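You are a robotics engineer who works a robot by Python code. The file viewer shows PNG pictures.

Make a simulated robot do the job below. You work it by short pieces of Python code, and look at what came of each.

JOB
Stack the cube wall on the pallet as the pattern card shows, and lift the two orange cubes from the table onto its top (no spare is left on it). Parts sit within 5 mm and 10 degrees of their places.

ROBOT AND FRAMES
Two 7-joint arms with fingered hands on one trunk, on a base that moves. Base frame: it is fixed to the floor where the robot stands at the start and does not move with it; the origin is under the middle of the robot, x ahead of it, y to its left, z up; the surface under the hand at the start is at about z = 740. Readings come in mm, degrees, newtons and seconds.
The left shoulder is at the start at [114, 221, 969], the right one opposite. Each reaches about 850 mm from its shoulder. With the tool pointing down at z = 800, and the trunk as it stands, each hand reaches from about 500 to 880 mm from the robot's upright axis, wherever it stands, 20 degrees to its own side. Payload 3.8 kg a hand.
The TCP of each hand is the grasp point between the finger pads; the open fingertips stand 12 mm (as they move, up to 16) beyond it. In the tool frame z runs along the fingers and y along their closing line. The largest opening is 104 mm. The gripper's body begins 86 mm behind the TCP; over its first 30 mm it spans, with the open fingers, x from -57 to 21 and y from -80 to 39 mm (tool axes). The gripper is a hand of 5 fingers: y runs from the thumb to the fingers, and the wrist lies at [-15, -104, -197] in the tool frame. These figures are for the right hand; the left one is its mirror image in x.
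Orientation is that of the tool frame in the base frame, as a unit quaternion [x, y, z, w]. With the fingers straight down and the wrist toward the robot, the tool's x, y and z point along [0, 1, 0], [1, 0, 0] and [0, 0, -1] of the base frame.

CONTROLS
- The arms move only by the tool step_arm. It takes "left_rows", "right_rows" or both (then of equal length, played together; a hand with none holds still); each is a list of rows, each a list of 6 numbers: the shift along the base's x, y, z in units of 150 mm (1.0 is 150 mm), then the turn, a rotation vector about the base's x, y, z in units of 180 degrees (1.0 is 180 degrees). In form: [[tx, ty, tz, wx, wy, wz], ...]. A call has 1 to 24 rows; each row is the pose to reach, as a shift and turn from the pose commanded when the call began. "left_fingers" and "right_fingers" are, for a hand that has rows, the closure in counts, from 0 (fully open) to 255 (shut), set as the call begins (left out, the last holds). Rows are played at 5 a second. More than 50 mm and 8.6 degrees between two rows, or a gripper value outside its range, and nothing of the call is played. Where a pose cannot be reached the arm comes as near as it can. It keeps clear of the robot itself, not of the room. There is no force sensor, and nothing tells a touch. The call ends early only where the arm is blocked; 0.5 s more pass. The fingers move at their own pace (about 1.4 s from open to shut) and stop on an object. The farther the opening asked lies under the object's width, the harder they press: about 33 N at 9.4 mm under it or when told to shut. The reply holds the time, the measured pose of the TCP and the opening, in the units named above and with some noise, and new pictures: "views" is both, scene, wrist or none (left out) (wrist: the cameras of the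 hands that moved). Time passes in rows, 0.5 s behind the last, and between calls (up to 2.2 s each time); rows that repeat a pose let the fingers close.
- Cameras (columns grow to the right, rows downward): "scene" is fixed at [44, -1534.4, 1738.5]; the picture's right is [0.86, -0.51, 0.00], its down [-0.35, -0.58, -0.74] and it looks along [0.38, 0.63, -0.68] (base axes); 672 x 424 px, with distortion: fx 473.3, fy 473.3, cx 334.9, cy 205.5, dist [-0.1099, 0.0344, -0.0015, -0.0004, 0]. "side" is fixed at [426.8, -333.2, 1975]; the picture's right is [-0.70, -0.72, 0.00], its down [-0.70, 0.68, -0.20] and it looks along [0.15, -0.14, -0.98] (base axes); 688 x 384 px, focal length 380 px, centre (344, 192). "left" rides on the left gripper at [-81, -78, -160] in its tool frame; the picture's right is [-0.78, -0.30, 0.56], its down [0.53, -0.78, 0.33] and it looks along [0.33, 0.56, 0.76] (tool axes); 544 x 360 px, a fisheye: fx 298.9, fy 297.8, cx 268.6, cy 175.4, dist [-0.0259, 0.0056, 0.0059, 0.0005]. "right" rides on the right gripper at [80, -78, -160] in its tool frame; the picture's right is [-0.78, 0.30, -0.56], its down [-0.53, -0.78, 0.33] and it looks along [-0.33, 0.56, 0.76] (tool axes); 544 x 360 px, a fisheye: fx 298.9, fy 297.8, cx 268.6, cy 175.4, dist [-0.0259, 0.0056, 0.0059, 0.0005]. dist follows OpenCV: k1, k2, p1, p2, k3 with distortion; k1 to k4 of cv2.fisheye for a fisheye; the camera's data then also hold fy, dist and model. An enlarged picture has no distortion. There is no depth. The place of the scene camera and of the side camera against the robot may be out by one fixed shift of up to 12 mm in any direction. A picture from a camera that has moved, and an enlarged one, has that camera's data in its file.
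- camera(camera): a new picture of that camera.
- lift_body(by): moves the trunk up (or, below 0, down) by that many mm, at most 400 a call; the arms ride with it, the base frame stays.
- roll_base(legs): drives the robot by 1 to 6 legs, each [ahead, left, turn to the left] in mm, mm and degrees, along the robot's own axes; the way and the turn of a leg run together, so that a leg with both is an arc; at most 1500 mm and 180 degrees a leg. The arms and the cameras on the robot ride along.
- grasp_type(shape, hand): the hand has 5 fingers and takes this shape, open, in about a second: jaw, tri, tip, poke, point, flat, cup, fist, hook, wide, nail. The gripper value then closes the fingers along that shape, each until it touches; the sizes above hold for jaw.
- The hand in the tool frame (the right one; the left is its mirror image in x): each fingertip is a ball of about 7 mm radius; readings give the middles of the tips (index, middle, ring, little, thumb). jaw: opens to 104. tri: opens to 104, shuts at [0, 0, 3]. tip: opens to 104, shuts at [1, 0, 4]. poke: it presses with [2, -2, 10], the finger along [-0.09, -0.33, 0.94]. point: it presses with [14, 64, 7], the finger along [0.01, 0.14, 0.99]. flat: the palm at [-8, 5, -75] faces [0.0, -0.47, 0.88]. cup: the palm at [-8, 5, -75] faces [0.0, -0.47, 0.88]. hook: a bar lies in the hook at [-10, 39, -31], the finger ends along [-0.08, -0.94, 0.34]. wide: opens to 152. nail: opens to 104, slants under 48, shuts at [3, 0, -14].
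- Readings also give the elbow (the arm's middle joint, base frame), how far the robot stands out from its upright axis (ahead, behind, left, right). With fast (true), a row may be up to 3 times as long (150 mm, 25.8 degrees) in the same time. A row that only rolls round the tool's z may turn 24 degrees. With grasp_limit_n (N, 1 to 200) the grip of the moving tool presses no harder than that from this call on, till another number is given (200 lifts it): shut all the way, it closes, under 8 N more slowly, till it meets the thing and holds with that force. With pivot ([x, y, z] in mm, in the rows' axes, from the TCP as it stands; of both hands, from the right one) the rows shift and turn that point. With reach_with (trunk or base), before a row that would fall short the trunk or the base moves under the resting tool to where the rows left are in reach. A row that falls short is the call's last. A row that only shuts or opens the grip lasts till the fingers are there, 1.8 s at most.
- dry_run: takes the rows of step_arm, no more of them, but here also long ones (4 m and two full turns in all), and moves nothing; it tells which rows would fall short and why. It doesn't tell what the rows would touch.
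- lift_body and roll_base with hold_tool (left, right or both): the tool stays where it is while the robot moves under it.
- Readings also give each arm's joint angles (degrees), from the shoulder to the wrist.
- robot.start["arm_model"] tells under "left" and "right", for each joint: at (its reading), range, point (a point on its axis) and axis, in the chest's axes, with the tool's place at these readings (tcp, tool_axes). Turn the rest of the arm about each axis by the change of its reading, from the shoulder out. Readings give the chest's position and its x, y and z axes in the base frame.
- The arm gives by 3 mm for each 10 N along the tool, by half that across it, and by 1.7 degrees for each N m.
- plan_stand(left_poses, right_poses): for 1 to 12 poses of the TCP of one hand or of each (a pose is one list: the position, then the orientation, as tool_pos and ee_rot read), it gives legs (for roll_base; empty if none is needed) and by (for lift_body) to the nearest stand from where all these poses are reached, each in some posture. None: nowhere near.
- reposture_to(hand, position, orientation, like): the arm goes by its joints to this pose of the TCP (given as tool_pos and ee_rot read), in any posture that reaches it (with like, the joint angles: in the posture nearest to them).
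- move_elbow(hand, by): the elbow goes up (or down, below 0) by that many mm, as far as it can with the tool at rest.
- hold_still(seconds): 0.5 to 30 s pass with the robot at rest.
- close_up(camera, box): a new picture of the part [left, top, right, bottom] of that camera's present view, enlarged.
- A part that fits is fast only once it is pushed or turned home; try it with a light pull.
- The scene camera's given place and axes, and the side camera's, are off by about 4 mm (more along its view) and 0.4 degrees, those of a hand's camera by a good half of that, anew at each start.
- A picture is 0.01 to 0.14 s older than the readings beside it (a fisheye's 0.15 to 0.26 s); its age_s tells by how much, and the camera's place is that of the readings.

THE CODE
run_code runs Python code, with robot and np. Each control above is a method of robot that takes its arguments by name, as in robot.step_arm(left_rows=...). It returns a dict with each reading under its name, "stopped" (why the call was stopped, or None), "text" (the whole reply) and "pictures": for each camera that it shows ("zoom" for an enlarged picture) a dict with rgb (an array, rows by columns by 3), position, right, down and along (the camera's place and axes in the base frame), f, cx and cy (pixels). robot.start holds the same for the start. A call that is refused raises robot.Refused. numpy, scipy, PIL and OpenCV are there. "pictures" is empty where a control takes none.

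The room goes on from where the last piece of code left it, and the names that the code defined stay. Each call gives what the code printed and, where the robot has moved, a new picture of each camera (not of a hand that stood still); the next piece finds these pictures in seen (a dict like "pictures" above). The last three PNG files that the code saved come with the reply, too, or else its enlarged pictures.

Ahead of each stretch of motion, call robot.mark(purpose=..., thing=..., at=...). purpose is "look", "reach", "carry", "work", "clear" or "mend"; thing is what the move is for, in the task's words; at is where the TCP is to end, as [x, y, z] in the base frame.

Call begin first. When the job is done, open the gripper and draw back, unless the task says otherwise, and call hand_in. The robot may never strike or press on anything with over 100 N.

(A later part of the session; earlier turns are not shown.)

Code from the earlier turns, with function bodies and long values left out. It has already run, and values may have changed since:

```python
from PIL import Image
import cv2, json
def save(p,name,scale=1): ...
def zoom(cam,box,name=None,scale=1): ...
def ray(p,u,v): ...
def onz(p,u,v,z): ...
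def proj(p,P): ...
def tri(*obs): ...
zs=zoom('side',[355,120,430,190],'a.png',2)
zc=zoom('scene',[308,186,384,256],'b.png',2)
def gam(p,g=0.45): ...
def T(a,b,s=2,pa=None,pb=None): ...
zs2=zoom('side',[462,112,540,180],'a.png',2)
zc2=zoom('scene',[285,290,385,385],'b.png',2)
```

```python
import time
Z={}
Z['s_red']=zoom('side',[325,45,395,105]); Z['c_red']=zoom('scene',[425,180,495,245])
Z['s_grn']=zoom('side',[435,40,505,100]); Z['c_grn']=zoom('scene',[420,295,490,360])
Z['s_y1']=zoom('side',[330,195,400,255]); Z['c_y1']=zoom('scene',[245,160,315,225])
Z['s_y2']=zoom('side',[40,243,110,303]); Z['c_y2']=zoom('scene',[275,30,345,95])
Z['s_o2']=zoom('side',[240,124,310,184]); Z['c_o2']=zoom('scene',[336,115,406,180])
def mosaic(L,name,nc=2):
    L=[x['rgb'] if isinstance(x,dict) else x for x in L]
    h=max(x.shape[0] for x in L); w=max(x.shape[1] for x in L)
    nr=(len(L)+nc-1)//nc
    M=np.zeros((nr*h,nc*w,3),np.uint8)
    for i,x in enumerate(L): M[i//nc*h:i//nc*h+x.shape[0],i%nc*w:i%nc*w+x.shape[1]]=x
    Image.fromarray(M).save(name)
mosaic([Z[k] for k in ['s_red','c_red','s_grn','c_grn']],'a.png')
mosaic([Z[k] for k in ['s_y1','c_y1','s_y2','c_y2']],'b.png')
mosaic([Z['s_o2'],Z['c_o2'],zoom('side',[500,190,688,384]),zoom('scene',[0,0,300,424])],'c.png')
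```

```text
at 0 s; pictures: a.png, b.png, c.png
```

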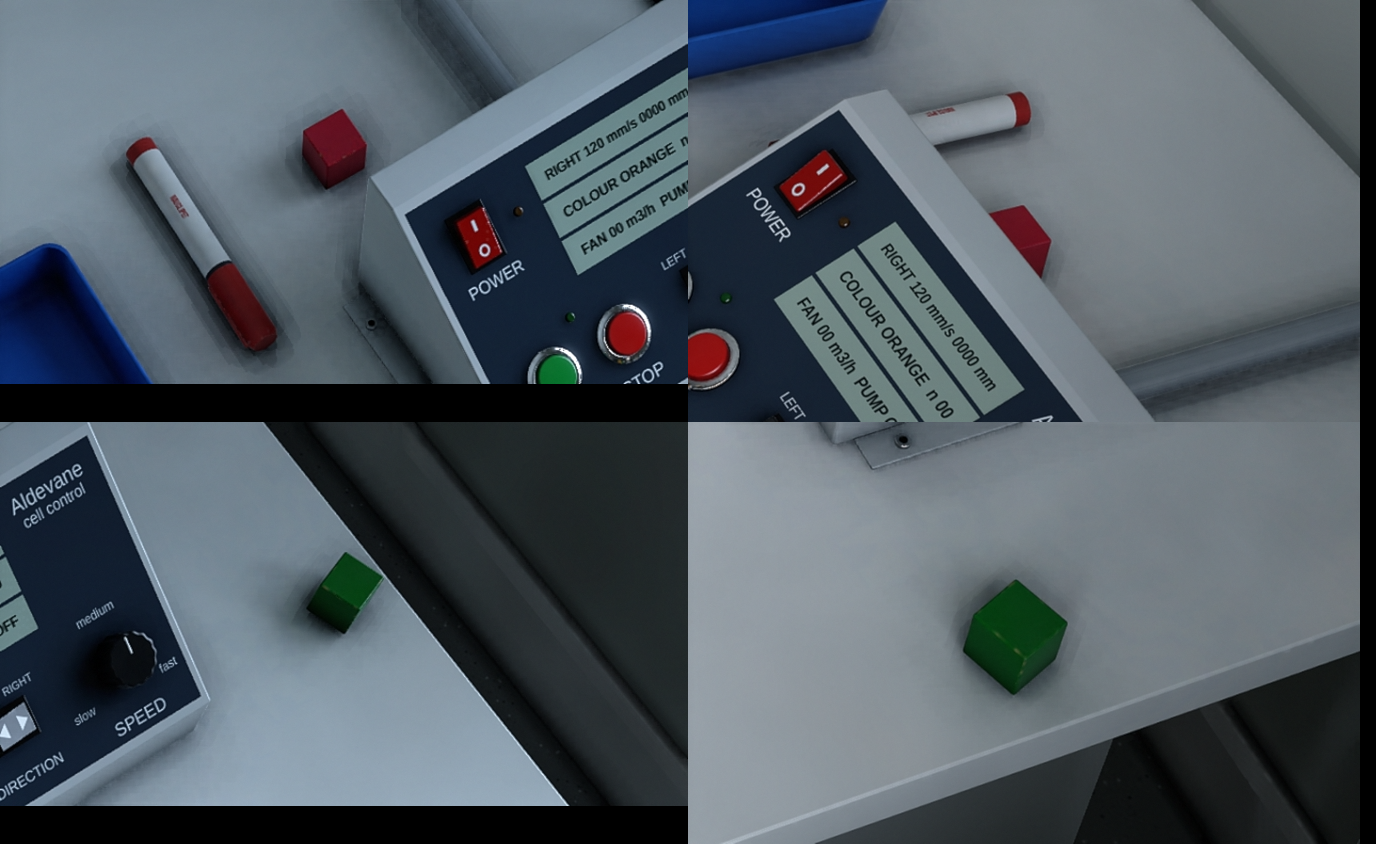

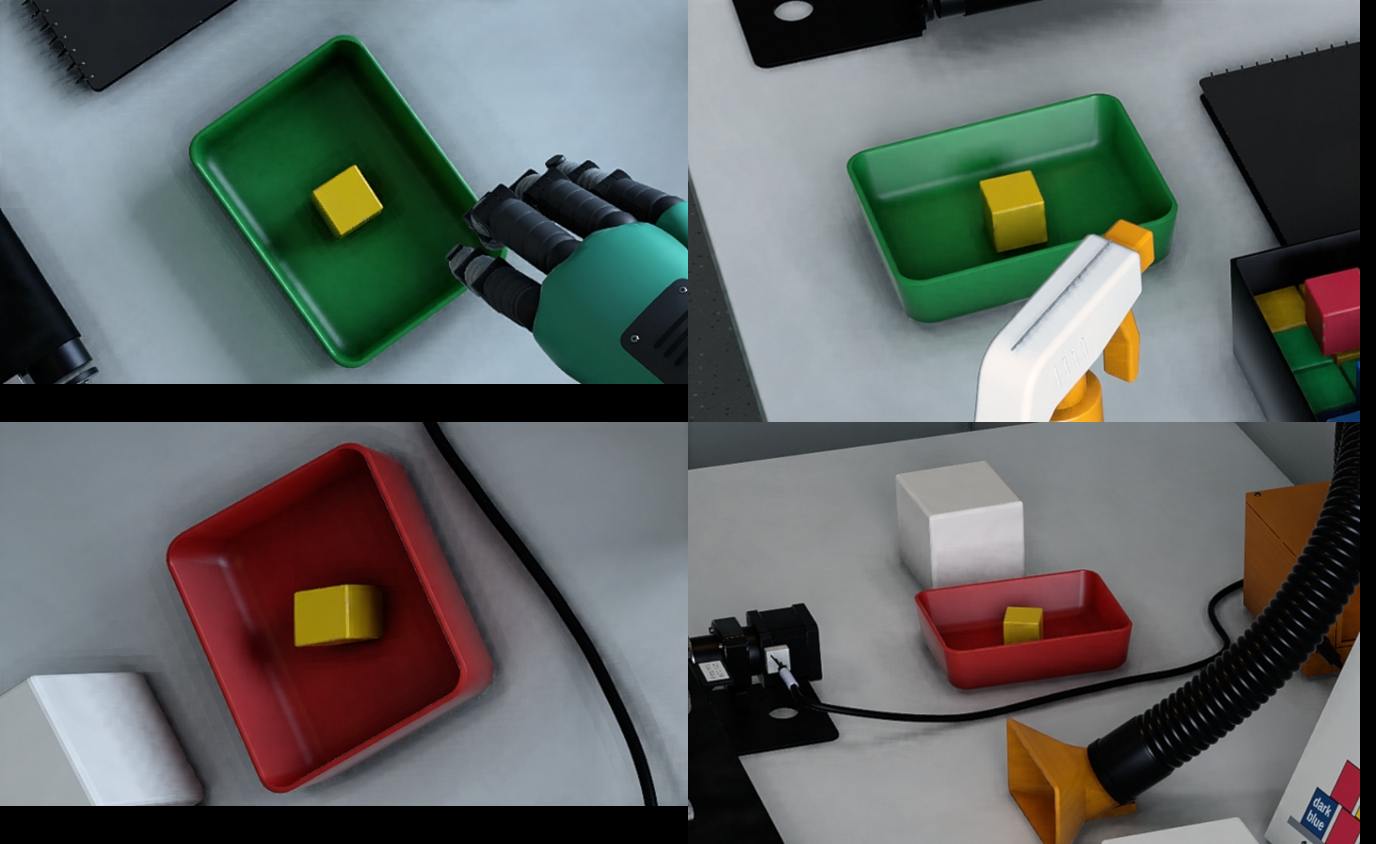

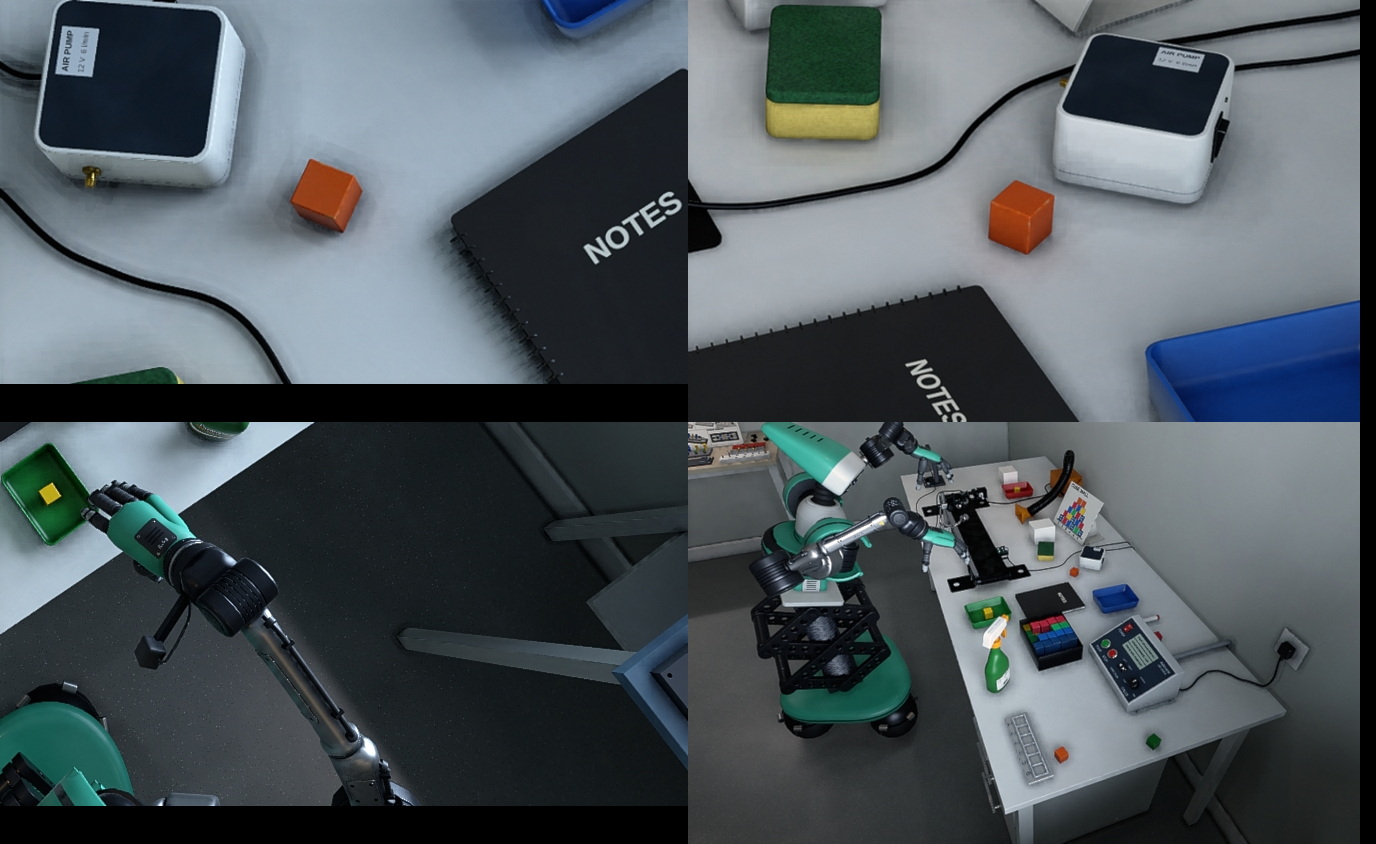

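```python
zz=zoom('side',[330,45,490,245],'a.png',2.5)
zz2=zoom('side',[340,55,430,190],'b.png',2.5)
def lin(c): 
    c=np.array(c,float)/255; return np.where(c<0.04045,c/12.92,((c+0.055)/1.055)**2.4)
def col(p,P,r=1):
    u,v=proj(p,P)[0]; u=int(round(u)); v=int(round(v))
    return p['rgb'][v-r:v+r+1,u-r:u+r+1].reshape(-1,3).mean(0)
def c0(p,u,v,s=1): return (p,(u+.5)/s-.5,(v+.5)/s-.5)
pts={'loose red':onz(Z['s_red'],335,138,763),'loose green':onz(Z['s_grn'],353,578-422,763),'y1':onz(Z['s_y1'],348,199,766),
 'red r1':onz(zs,467/2,302/2,802),'red r4':onz(zs,628/2,535/2,802),'green r1':onz(zs,545/2,245/2,802),'low red':onz(zs,385/2,365/2,777),'low y5':onz(zs,595/2,660/2,777),'low g':onz(zs,745/2,560/2,777)}
for k,P in pts.items():
    c=col(zz,P,2); l=lin(c); print(k,P,c,np.round(100*l/l.max()))
for P in [(870,-830,739),(640,-1080,739),(480,-700,739),(700,-700,739)]:
    print('table',P,col(zz,P,2))
```

```text
loose red [ 894.5 -857.3  763. ] [98.3 16.9 33.2] [100.   5.  13.]
loose green [  625.8 -1146.8   763. ] [ 7.2 62.7 20.8] [  4. 100.  15.]
y1 [ 480.2 -480.9  766. ] [183.9 165.1  23.6] [100.  79.   2.]
red r1 [ 644.1 -671.2  802. ] [142.9  36.4  60.7] [100.   7.  17.]
red r4 [ 561.3 -654.7  802. ] [162.6  42.1  69.8] [100.   6.  17.]
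green r1 [ 640.6 -700.2  802. ] [ 14.2 135.9  86.8] [  2. 100.  39.]
low red [ 651.9 -646.8  777. ] [16.7  2.3  3.6] [100.  13.  20.]
low y5 [ 544.2 -627.4  777. ] [100.8  88.1  13.3] [100.  75.   3.]
low g [ 534.7 -681.   777. ] [ 7.2 76.2 42.4] [  3. 100.  32.]
table (870, -830, 739) [ 93.2 106.4 116.6]
table (640, -1080, 739) [129.4 148.  161.3]
table (480, -700, 739) [164.7 185.5 201.6]
table (700, -700, 739) [132.8 150.3 163.7]
at 0 s; pictures: a.png, b.png
```

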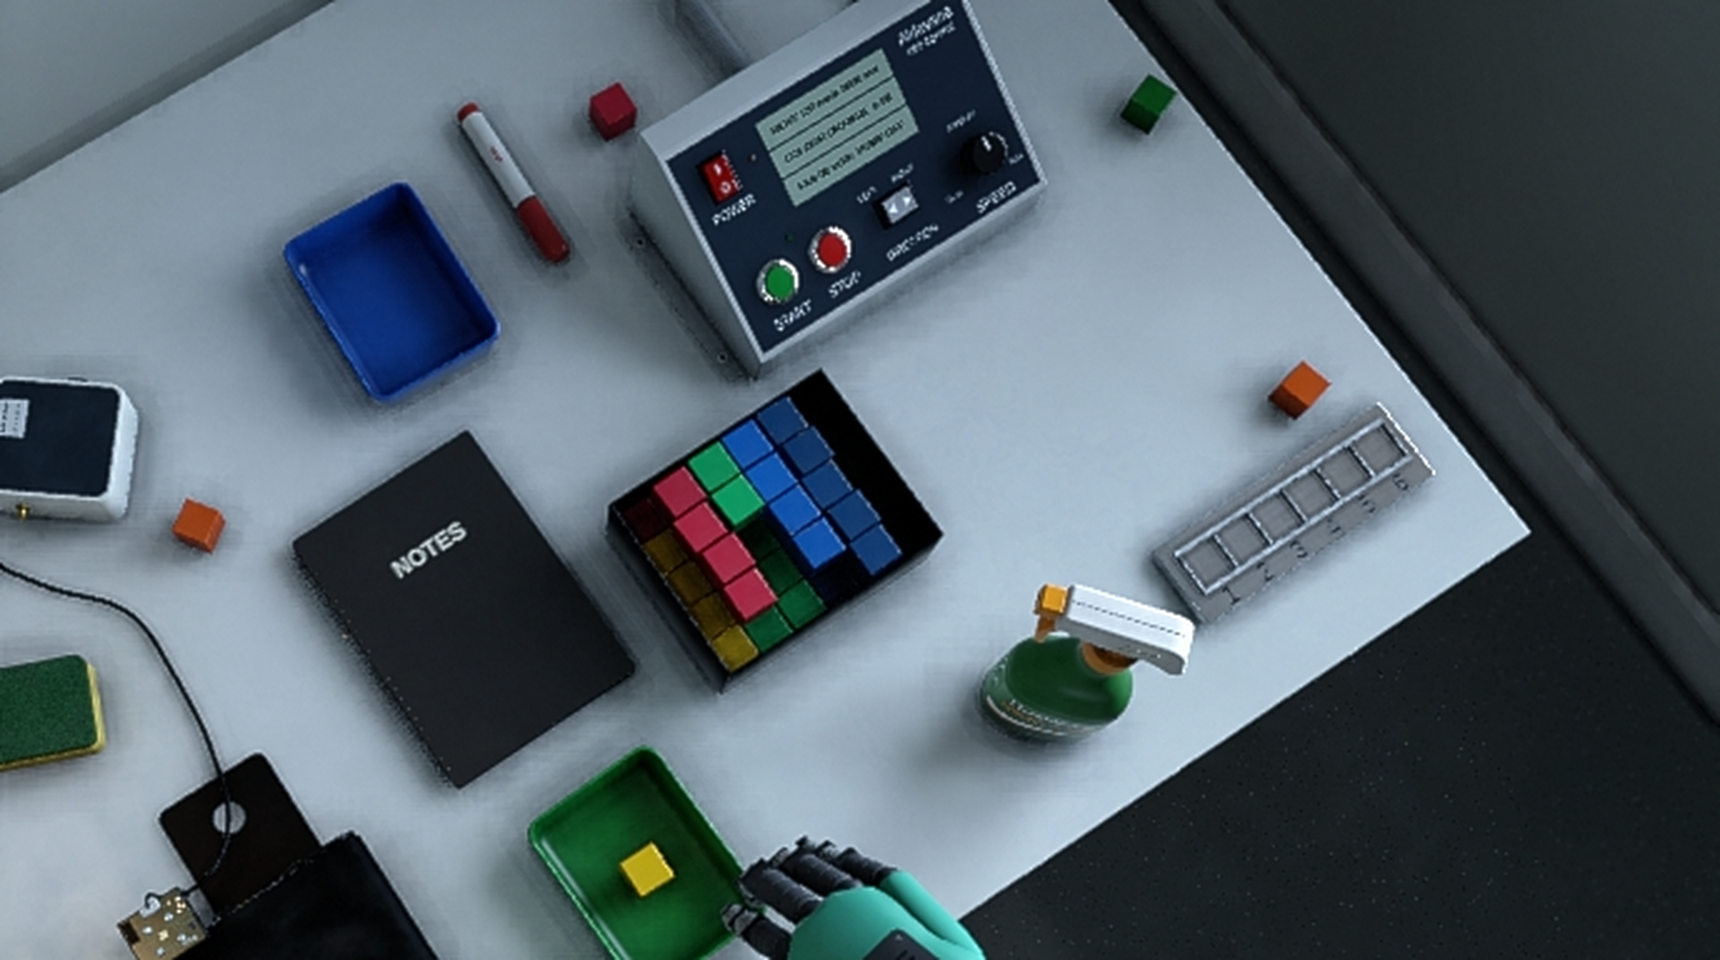

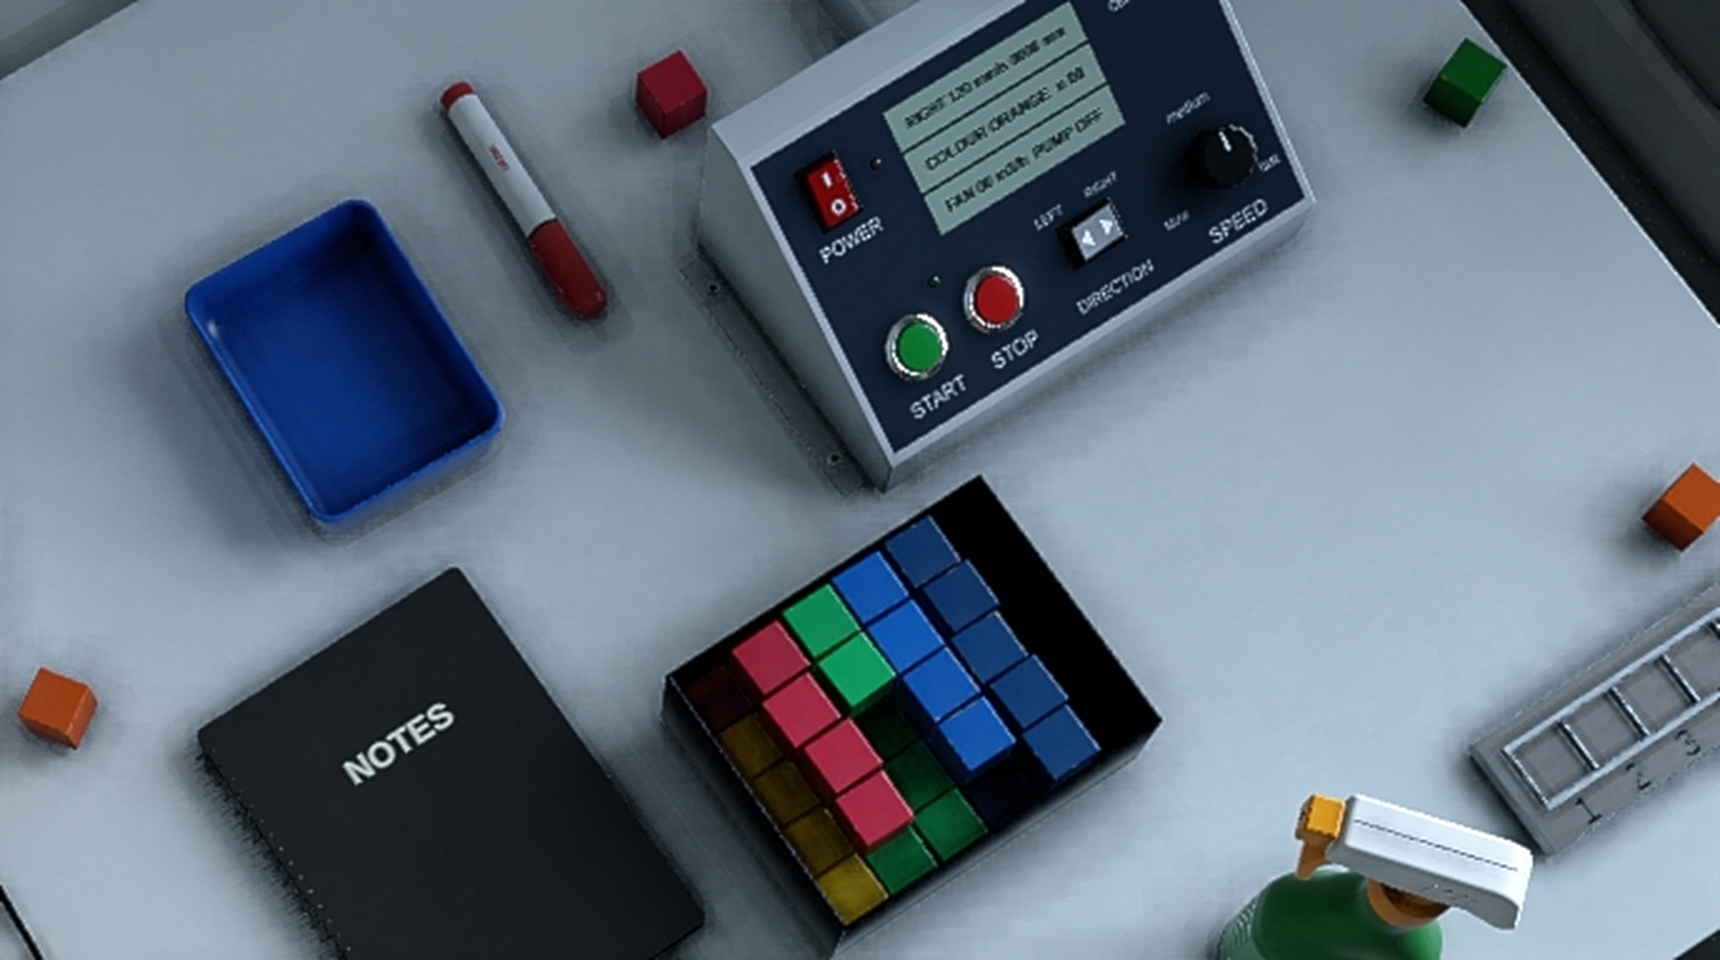

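```python
Z['s_bot']=zoom('side',[422,150,500,215]); Z['c_bot']=zoom('scene',[250,188,330,285])
save(Z['s_bot'],'a.png',2); save(Z['c_bot'],'b.png',2)
Z['s_ctl']=zoom('side',[340,25,470,135]); Z['c_ctl']=zoom('scene',[375,185,505,310])
mosaic([Z['s_ctl'],Z['c_ctl']],'c.png')
S0=robot.start['pictures']['side']; C0=robot.start['pictures']['scene']
print('table corners',onz(zs2,1236/2,495/2,739),onz(S0,250,352,739),onz(C0,187,44,739),onz(C0,588,295,739),onz(C0,300,402,739))
print('leg1',onz(S0,543,298,0),'leg2',onz(S0,619,243,0),'table2 corner',onz(S0,652,318,740))
print('wall foot',onz(S0,465,30,0),onz(S0,560,150,0),onz(S0,640,270,0))
```

```text
table corners [  217.6 -1099.5   739. ] [453.2  40.6 739. ] [574.  829.2 739. ] [  997.4 -1251.6   739. ] [  210.5 -1107.4   739. ]
leg1 [-361.3 -958.6    0. ] leg2 [ -457.6 -1451.9     0. ] table2 corner [-339.8 -920.9  740. ]
wall foot [  924.5 -1795.7     0. ] [   74.1 -1624.      0. ] [ -616.  -1419.2     0. ]
at 0 s; pictures: a.png, b.png, c.png
```

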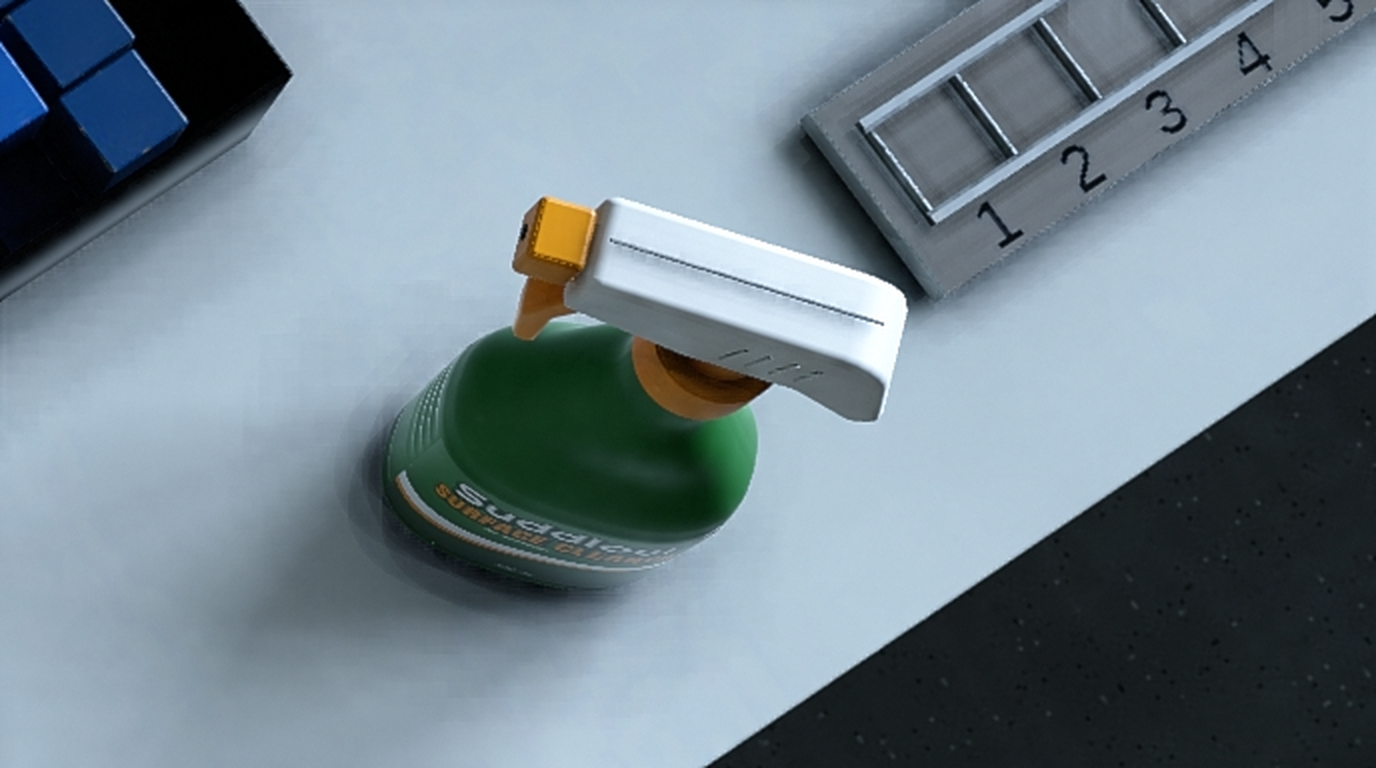

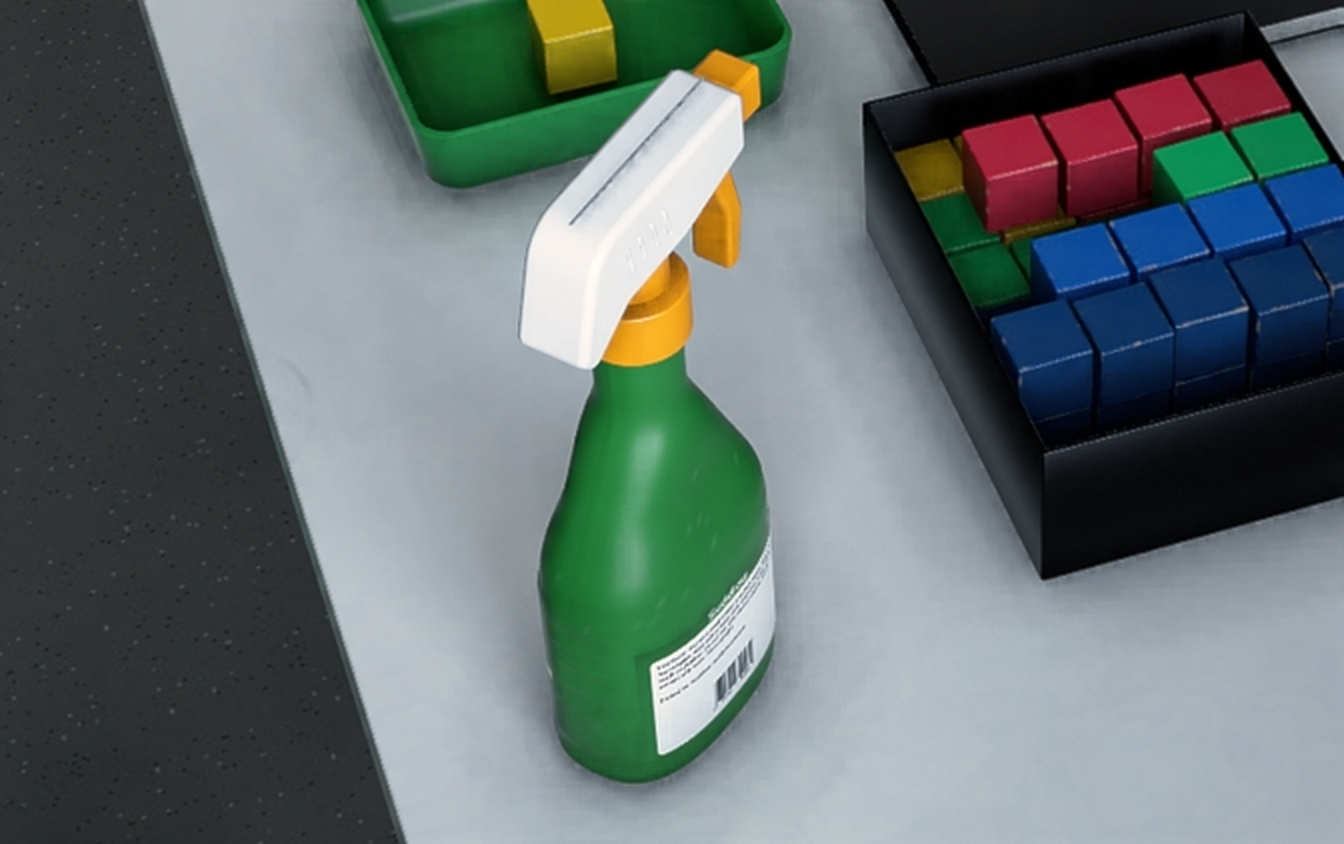

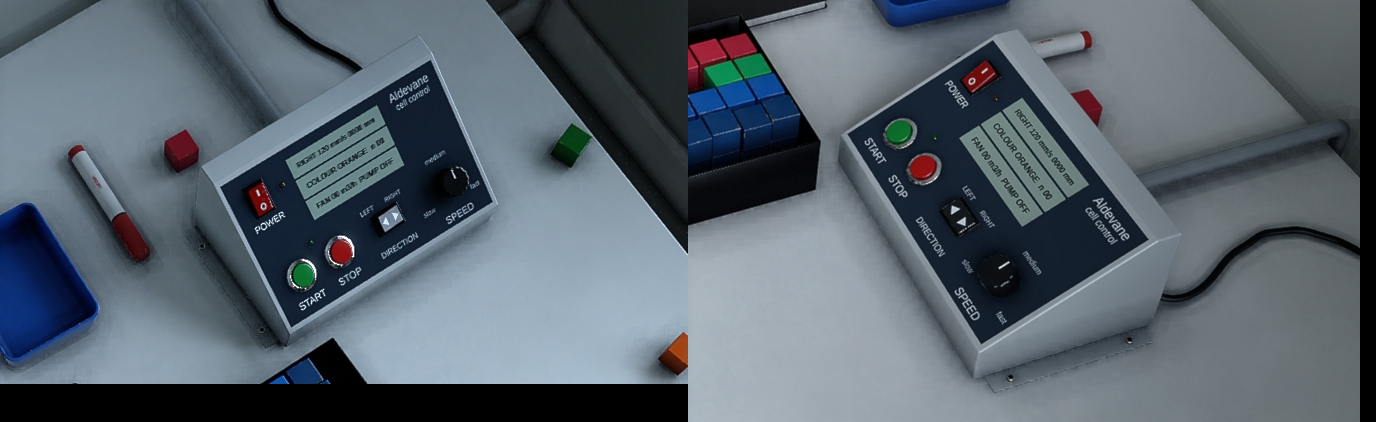

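```python
for n,a,b in [('seam front',(611,240),(697,82)),('seam rear',(884,324),(570,224)),('nozzle',(543,197),(760,68)),('nozzle2',(530,253),(718,50))]:
    print(n,*T(a,b,2,Z['s_bot'],Z['c_bot']))
for n,a,b in [('ctl back left top',(201,166),(1020-688,30)),('ctl back right top',(420,37),(1181-688,235)),('ctl front left',(290,330),(841-688,134)),('ctl front right',(497,203),(977-688,351)),('ctl panel top left',(215,186),(997-688,35))]:
    print(n,*T(a,b,1,Z['s_ctl'],Z['c_ctl']))
for n,k,a,b in [('y1','y1',(357,165),(1041-688,198)),('y1','y1',(383,203),(990-688,208)),('y1','y1',(341,232),(980-688,180)),('y1','y1',(313,194),(1031-688,171)),
  ('tray1','y1',(345,36),(1175-688,208)),('tray1','y1',(190,150),(1108-688,96)),('tray1','y1',(346,366),(849-688,160)),
  ('y2','y2',(295,593-422),(1042-688,608-422)),('y2','y2',(296,646-422),(1007-688,607-422)),('y2','y2',(348,638-422),(1004-688,623-422)),('y2','y2',(345,585-422),(1042-688,624-422)),
  ('tray2','y2',(168,550-422),(1092-688,571-422)),('tray2','y2',(352,445-422),(1131-688,622-422)),('tray2','y2',(460,685-422),(950-688,650-422)),('tray2','y2',(275,790-422),(916-688,596-422)),
  ('white','y2',(31,676-422),(1023-688,503-422)),
  ('o2','o2',(311,160),(1017-688,181)),('o2','o2',(353,176),(1054-688,197)),('o2','o2',(333,219),(1028-688,219)),('o2','o2',(291,203),(990-688,201)),
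  ('red','red',(344,110),(1050-688,240)),('red','red',(304,132),(1024-688,205))]:
    print(n,*T(a,b,1,Z['s_'+k],Z['c_'+k]))
Z['s_left']=zoom('side',[0,150,290,384],'a.png',2)
Z['c_left']=zoom('scene',[180,10,400,150],'b.png',2)
Z['r0']=zoom('right',[140,30,380,260],'c.png',2)
```

```text
seam front [ 405.3 -737.5  965.5] [5.968997490997113, 5.968997490997082]
seam rear [ 348.6 -769.5  963.2] [4.872450782779252, 4.8724507827791355]
nozzle [ 424.5 -736.1  960.7] [4.699231636657539, 4.69923163665749]
nozzle2 [ 417.4 -723.8  961.4] [4.702337452023564, 4.702337452023543]
ctl back left top [ 830.2 -816.4  846.1] [4.850769912819686, 4.850769912819538]
ctl back right top [  781.3 -1059.9   845.8] [4.519669895178356, 4.519669895178144]
ctl front left [ 671.7 -786.5  775.3] [7.2617452947646095, 7.261745294764601]
ctl front right [  625.  -1028.2   773.3] [5.992411679950483, 5.992411679950494]
ctl panel top left [ 807.5 -811.8  846.6] [4.00703695375912, 4.007036953759077]
y1 [ 482.5 -493.1  772.4] [6.596673238653467, 6.59667323865318]
y1 [ 459.  -488.6  773.4] [7.786621992206017, 7.786621992206021]
y1 [ 464.1 -464.1  770.6] [6.968098211711546, 6.968098211711488]
y1 [ 488.3 -467.9  768.4] [5.879750316730148, 5.879750316730086]
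tray1 [ 533.2 -534.4  774.4] [6.137198919590852, 6.137198919590999]
tray1 [ 546.  -438.9  771.7] [6.258562378540612, 6.258562378540545]
tray1 [ 415.3 -419.6  772. ] [7.453984972526081, 7.453984972526042]
y2 [1018.3  281.6  770.5] [8.770717998091135, 8.77071799809106]
y2 [997.4 296.2 770.4] [8.889057780973404, 8.889057780973301]
y2 [983.9 276.5 769.2] [8.562758906623996, 8.562758906624078]
y2 [1006.8  263.   768.2] [7.707838642720994, 7.707838642721099]
tray2 [1077.1  312.5  772.8] [8.351771862844572, 8.351771862844634]
tray2 [1054.3  216.2  777.6] [7.889925858955153, 7.889925858955618]
tray2 [925.9 248.5 774.5] [8.787795040839413, 8.787795040839466]
tray2 [947.7 342.  772.3] [9.767696313585123, 9.767696313585343]
white [1054.3  373.7  807. ] [8.926521516594791, 8.926521516594836]
o2 [ 864.3 -426.8  780.9] [14.272460767630253, 14.272460767630346]
o2 [ 861.  -442.6  773.9] [1.101924127948783, 1.1019241279486385]
o2 [ 860.2 -421.6  746.7] [0.8261545753160777, 0.8261545753159705]
o2 [ 863.  -405.6  755.4] [15.00601613799731, 15.006016137996829]
red [ 897.2 -869.1  764.1] [5.434636930368671, 5.4346369303688915]
red [ 903.4 -844.6  763.4] [5.306913085054051, 5.306913085054244]
at 0 s; pictures: a.png, b.png, c.png
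```

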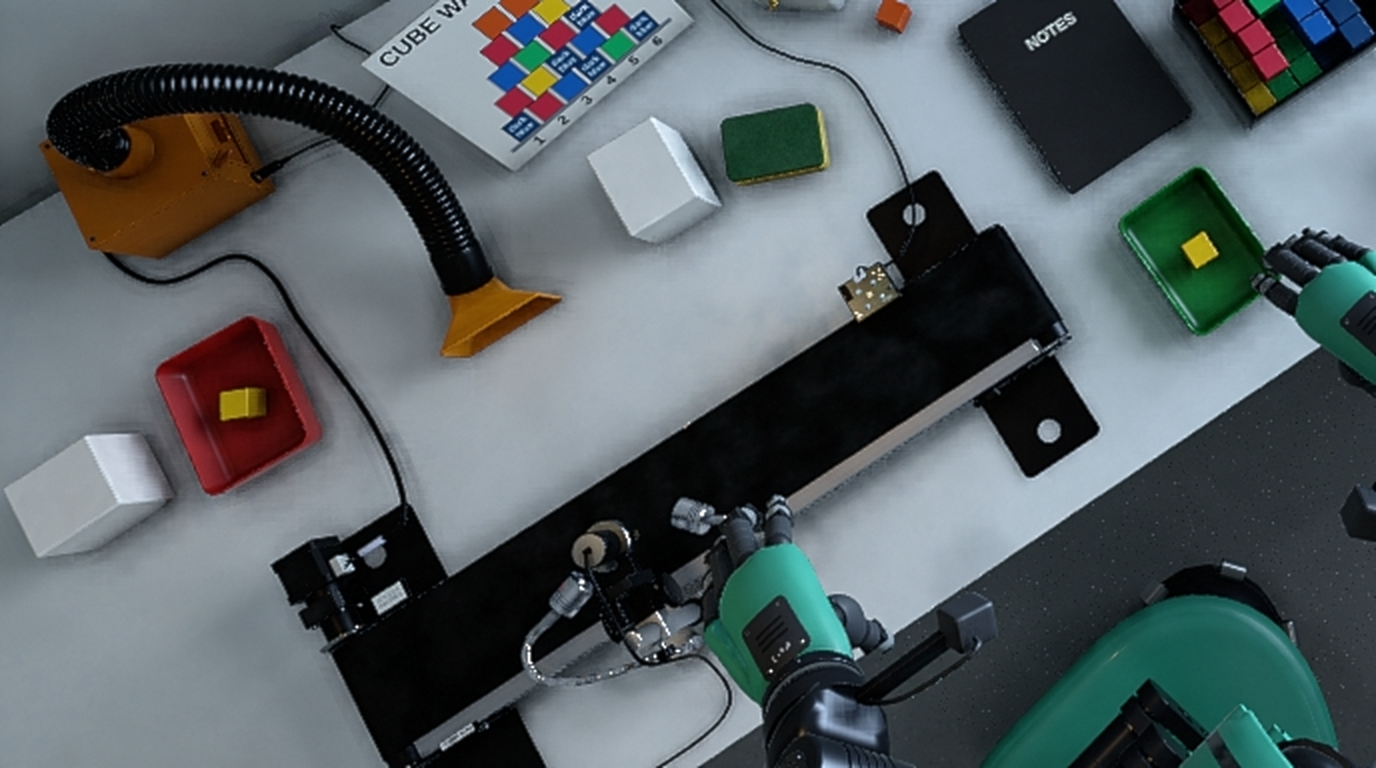

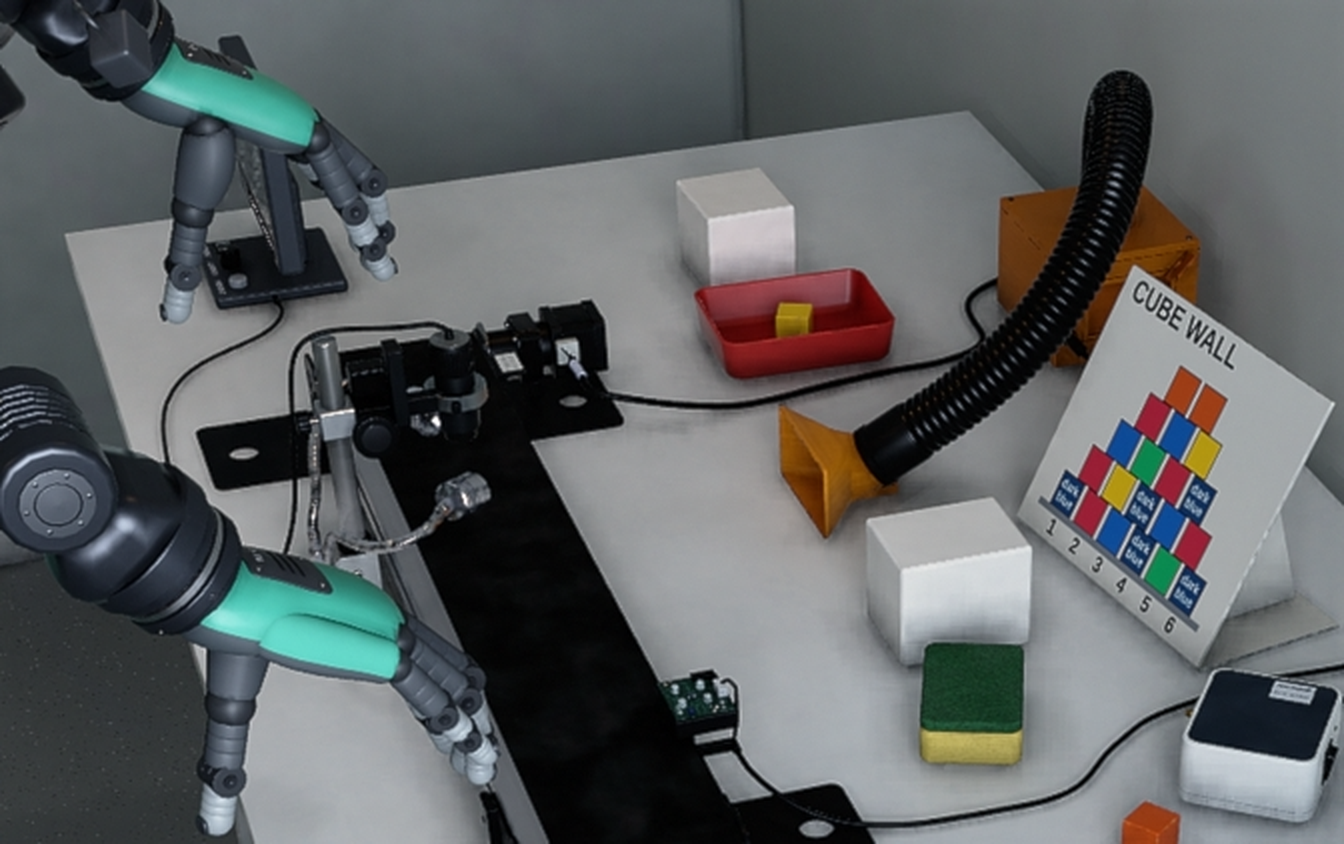

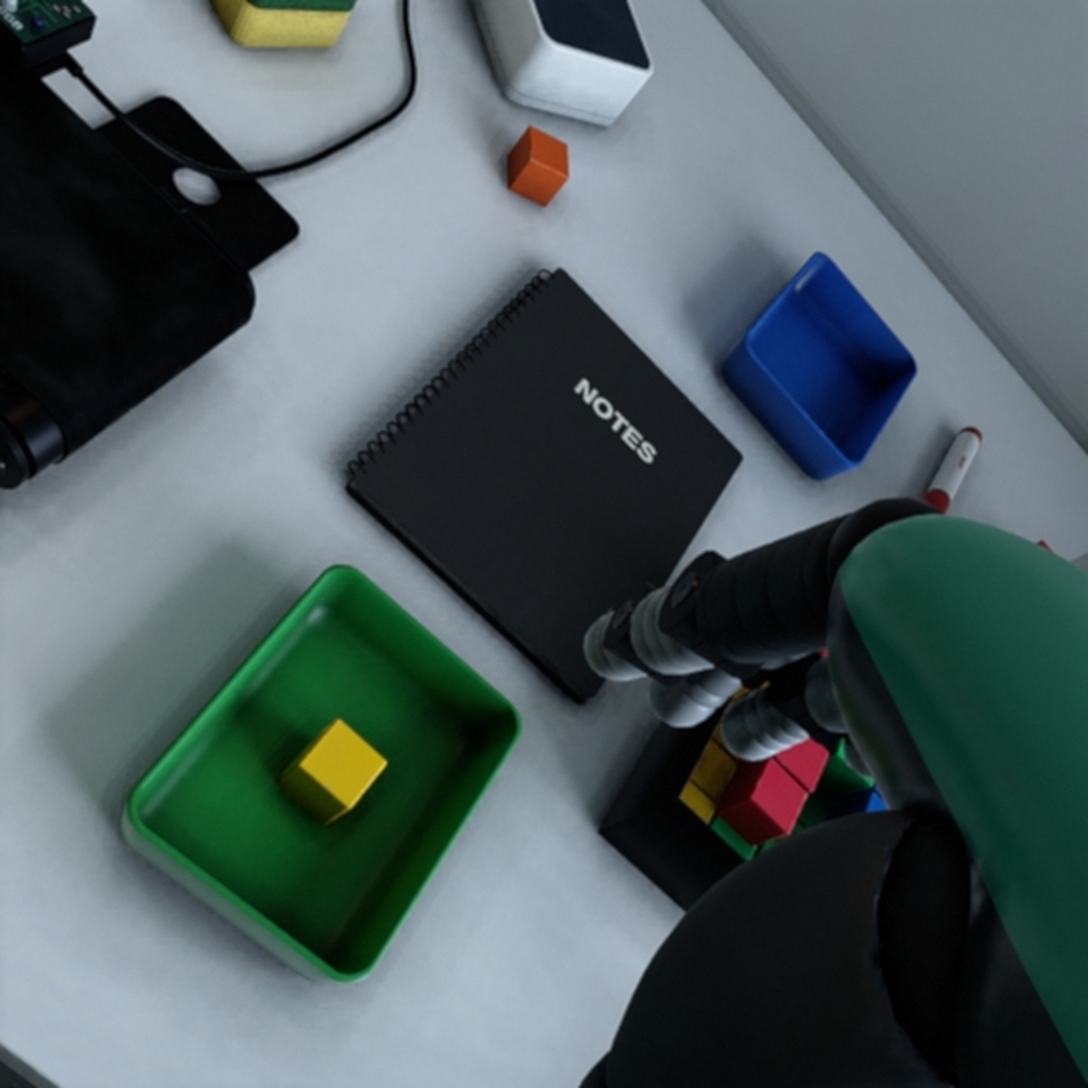

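```python
from scipy.spatial.transform import Rotation as Rot
from scipy.optimize import least_squares
AM=robot.start['arm_model']
def rodr(a,t):
    K=np.array([[0,-a[2],a[1]],[a[2],0,-a[0]],[-a[1],a[0],0]]); return np.eye(3)+np.sin(t)*K+(1-np.cos(t))*K@K
ARM={}
for h in AM:
    m=AM[h]; ax=np.array(m['axis']); ax/=np.linalg.norm(ax,axis=1)[:,None]
    ARM[h]=dict(q0=np.array(m['at']),lim=np.array(m['range']),pt=np.array(m['point']),ax=ax,tcp=np.array(m['tcp']),R=np.array(m['tool_axes']).T)
def fk(h,q,Rc,pc,jac=False):
    m=ARM[h]; R=Rc.copy(); t=np.array(pc,float); P=[];A=[]
    for i in range(7):
        P.append(R@m['pt'][i]+t); A.append(R@m['ax'][i])
        Ri=rodr(m['ax'][i],np.radians(q[i]-m['q0'][i]))
        t=t+R@(m['pt'][i]-Ri@m['pt'][i]); R=R@Ri
    p=R@m['tcp']+t; Rt=R@m['R']; P=np.array(P);A=np.array(A)
    if jac: return p,Rt,P,np.vstack([np.cross(A,p-P).T,A.T*200])
    return p,Rt,P
def chest(x,y,hd,dz=0):
    Rz=Rot.from_euler('z',hd,degrees=True).as_matrix()
    return Rz@np.array(robot.start['chest axes']).T, np.array([x,y,0])+Rz@np.array([75,0,984+dz])
R0=np.array([[0,1,0],[1,0,0],[0,0,-1.]]).T
def Rz(a): return Rot.from_euler('z',a,degrees=True).as_matrix()
def Rtool(yaw,ty=0,tx=0): return Rz(yaw)@R0@Rot.from_euler('y',ty,degrees=True).as_matrix()@Rot.from_euler('x',tx,degrees=True).as_matrix()
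def ik(h,p,R,Rc,pc,q,it=60):
    q=np.array(q,float); lim=ARM[h]['lim']
    for _ in range(it):
        pp,RR,P,J=fk(h,q,Rc,pc,True)
        e=np.r_[p-pp,200*Rot.from_matrix(R@RR.T).as_rotvec()]
        n=np.linalg.norm(e)
        if n<0.3: break
        if n>80: e*=80/n
        W=np.ones(7)
        for k in range(2):
            Jw=J*W; dq=W*(Jw.T@np.linalg.solve(Jw@Jw.T+100*np.eye(6),e))
            qn=q+np.degrees(dq); bad=(qn<lim[:,0])|(qn>lim[:,1])
            if not bad.any(): break
            W[bad]=0.05
        q=np.clip(qn,lim[:,0],lim[:,1])
    return q,n
st=robot.start
Rc,pc=np.array(st['chest axes']).T,np.array(st['chest position'])
for h in ('left','right'):
    p,R,P=fk(h,st[h+'_joint angles'],Rc,pc); print(h,p,st[h+'_tool_pos'],'\n',P,st[h+'_elbow'])
    print(np.linalg.norm(P[3]-P[1]),np.linalg.norm(P[5]-P[3]),R.T@(P[5]-p),R.T@(P[6]-p))
def quat(R): return Rot.from_matrix(R).as_quat()
def pose(p,R): return [float(x) for x in p]+[float(x) for x in quat(R)]
box_u=lambda y:[pose(p,Rtool(y)) for p in [(520,-735,795),(626,-756,795),(640,-672,795),(556,-652,795)]]
wall=[pose(p,Rtool(-11)) for p in [(357,-911,765),(328,-1061,765),(342,-985,900)]]
for nm,kw in [('L box+wall',dict(left_poses=box_u(-101)+wall)),('R box+wall',dict(right_poses=box_u(79)+wall)),('L Y2',dict(left_poses=[pose((1001,279,760),Rtool(-33))])),('R Y2',dict(right_poses=[pose((1001,279,760),Rtool(57))])),('L red',dict(left_poses=[pose((890,-855,755),Rtool(-15))])),('R red',dict(right_poses=[pose((890,-855,755),Rtool(-15))]))]:
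    print(nm,robot.plan_stand(**kw)['text'])
Z['c_rob']=zoom('scene',[20,0,230,330],'a.png',2)
Z['s_rob']=zoom('side',[270,280,560,384],'b.png',2)
```

```text
left [ 486.3  -98.3 1061.9] [487.1, -97.5, 1060.9] 
 [[ 113.5  151.9  969.5]
 [ 113.4  220.9  969.4]
 [ 194.5  222.8 1002.6]
 [ 378.8  201.  1093.1]
 [ 398.7  112.1 1153. ]
 [ 381.9  -83.4 1259.2]
 [ 414.9  -83.4 1215.3]] [378.6, 198.7, 1093.8]
293.46878987644095 329.34299460054467 [  15.  -104.4 -197.3] [  15.   -71.4 -153.3]
right [ 360.1 -474.6  999.1] [361.6, -474.4, 998.3] 
 [[ 113.4 -152.3  969.5]
 [ 113.4 -221.3  969.5]
 [  57.8 -281.6 1000. ]
 [ -49.7 -435.7 1086. ]
 [  43.2 -469.5 1132. ]
 [ 255.8 -490.  1196.4]
 [ 288.9 -489.9 1152.4]] [-48.1, -435.7, 1087.8]
293.4468545687988 329.2899164207663 [ -15.  -104.5 -197.3] [ -15.   -71.4 -153.4]
L box+wall legs: [[0.0, -525.0, 0.0], [0.0, 0.0, -60.0]]
by: 0.0
R box+wall legs: [[75.0, -375.0, 0.0]]
by: 0.0
L Y2 legs: [[300.0, 0.0, 0.0], [0.0, 0.0, -15.0]]
by: 0.0
R Y2 legs: [[375.0, 300.0, 0.0]]
by: 0.0
L red legs: [[75.0, -450.0, 0.0], [0.0, 0.0, -90.0]]
by: 0.0
R red legs: [[225.0, -225.0, 0.0], [0.0, 0.0, 15.0]]
by: 0.0
at 0 s; pictures: scene, side, a.png, b.png
```

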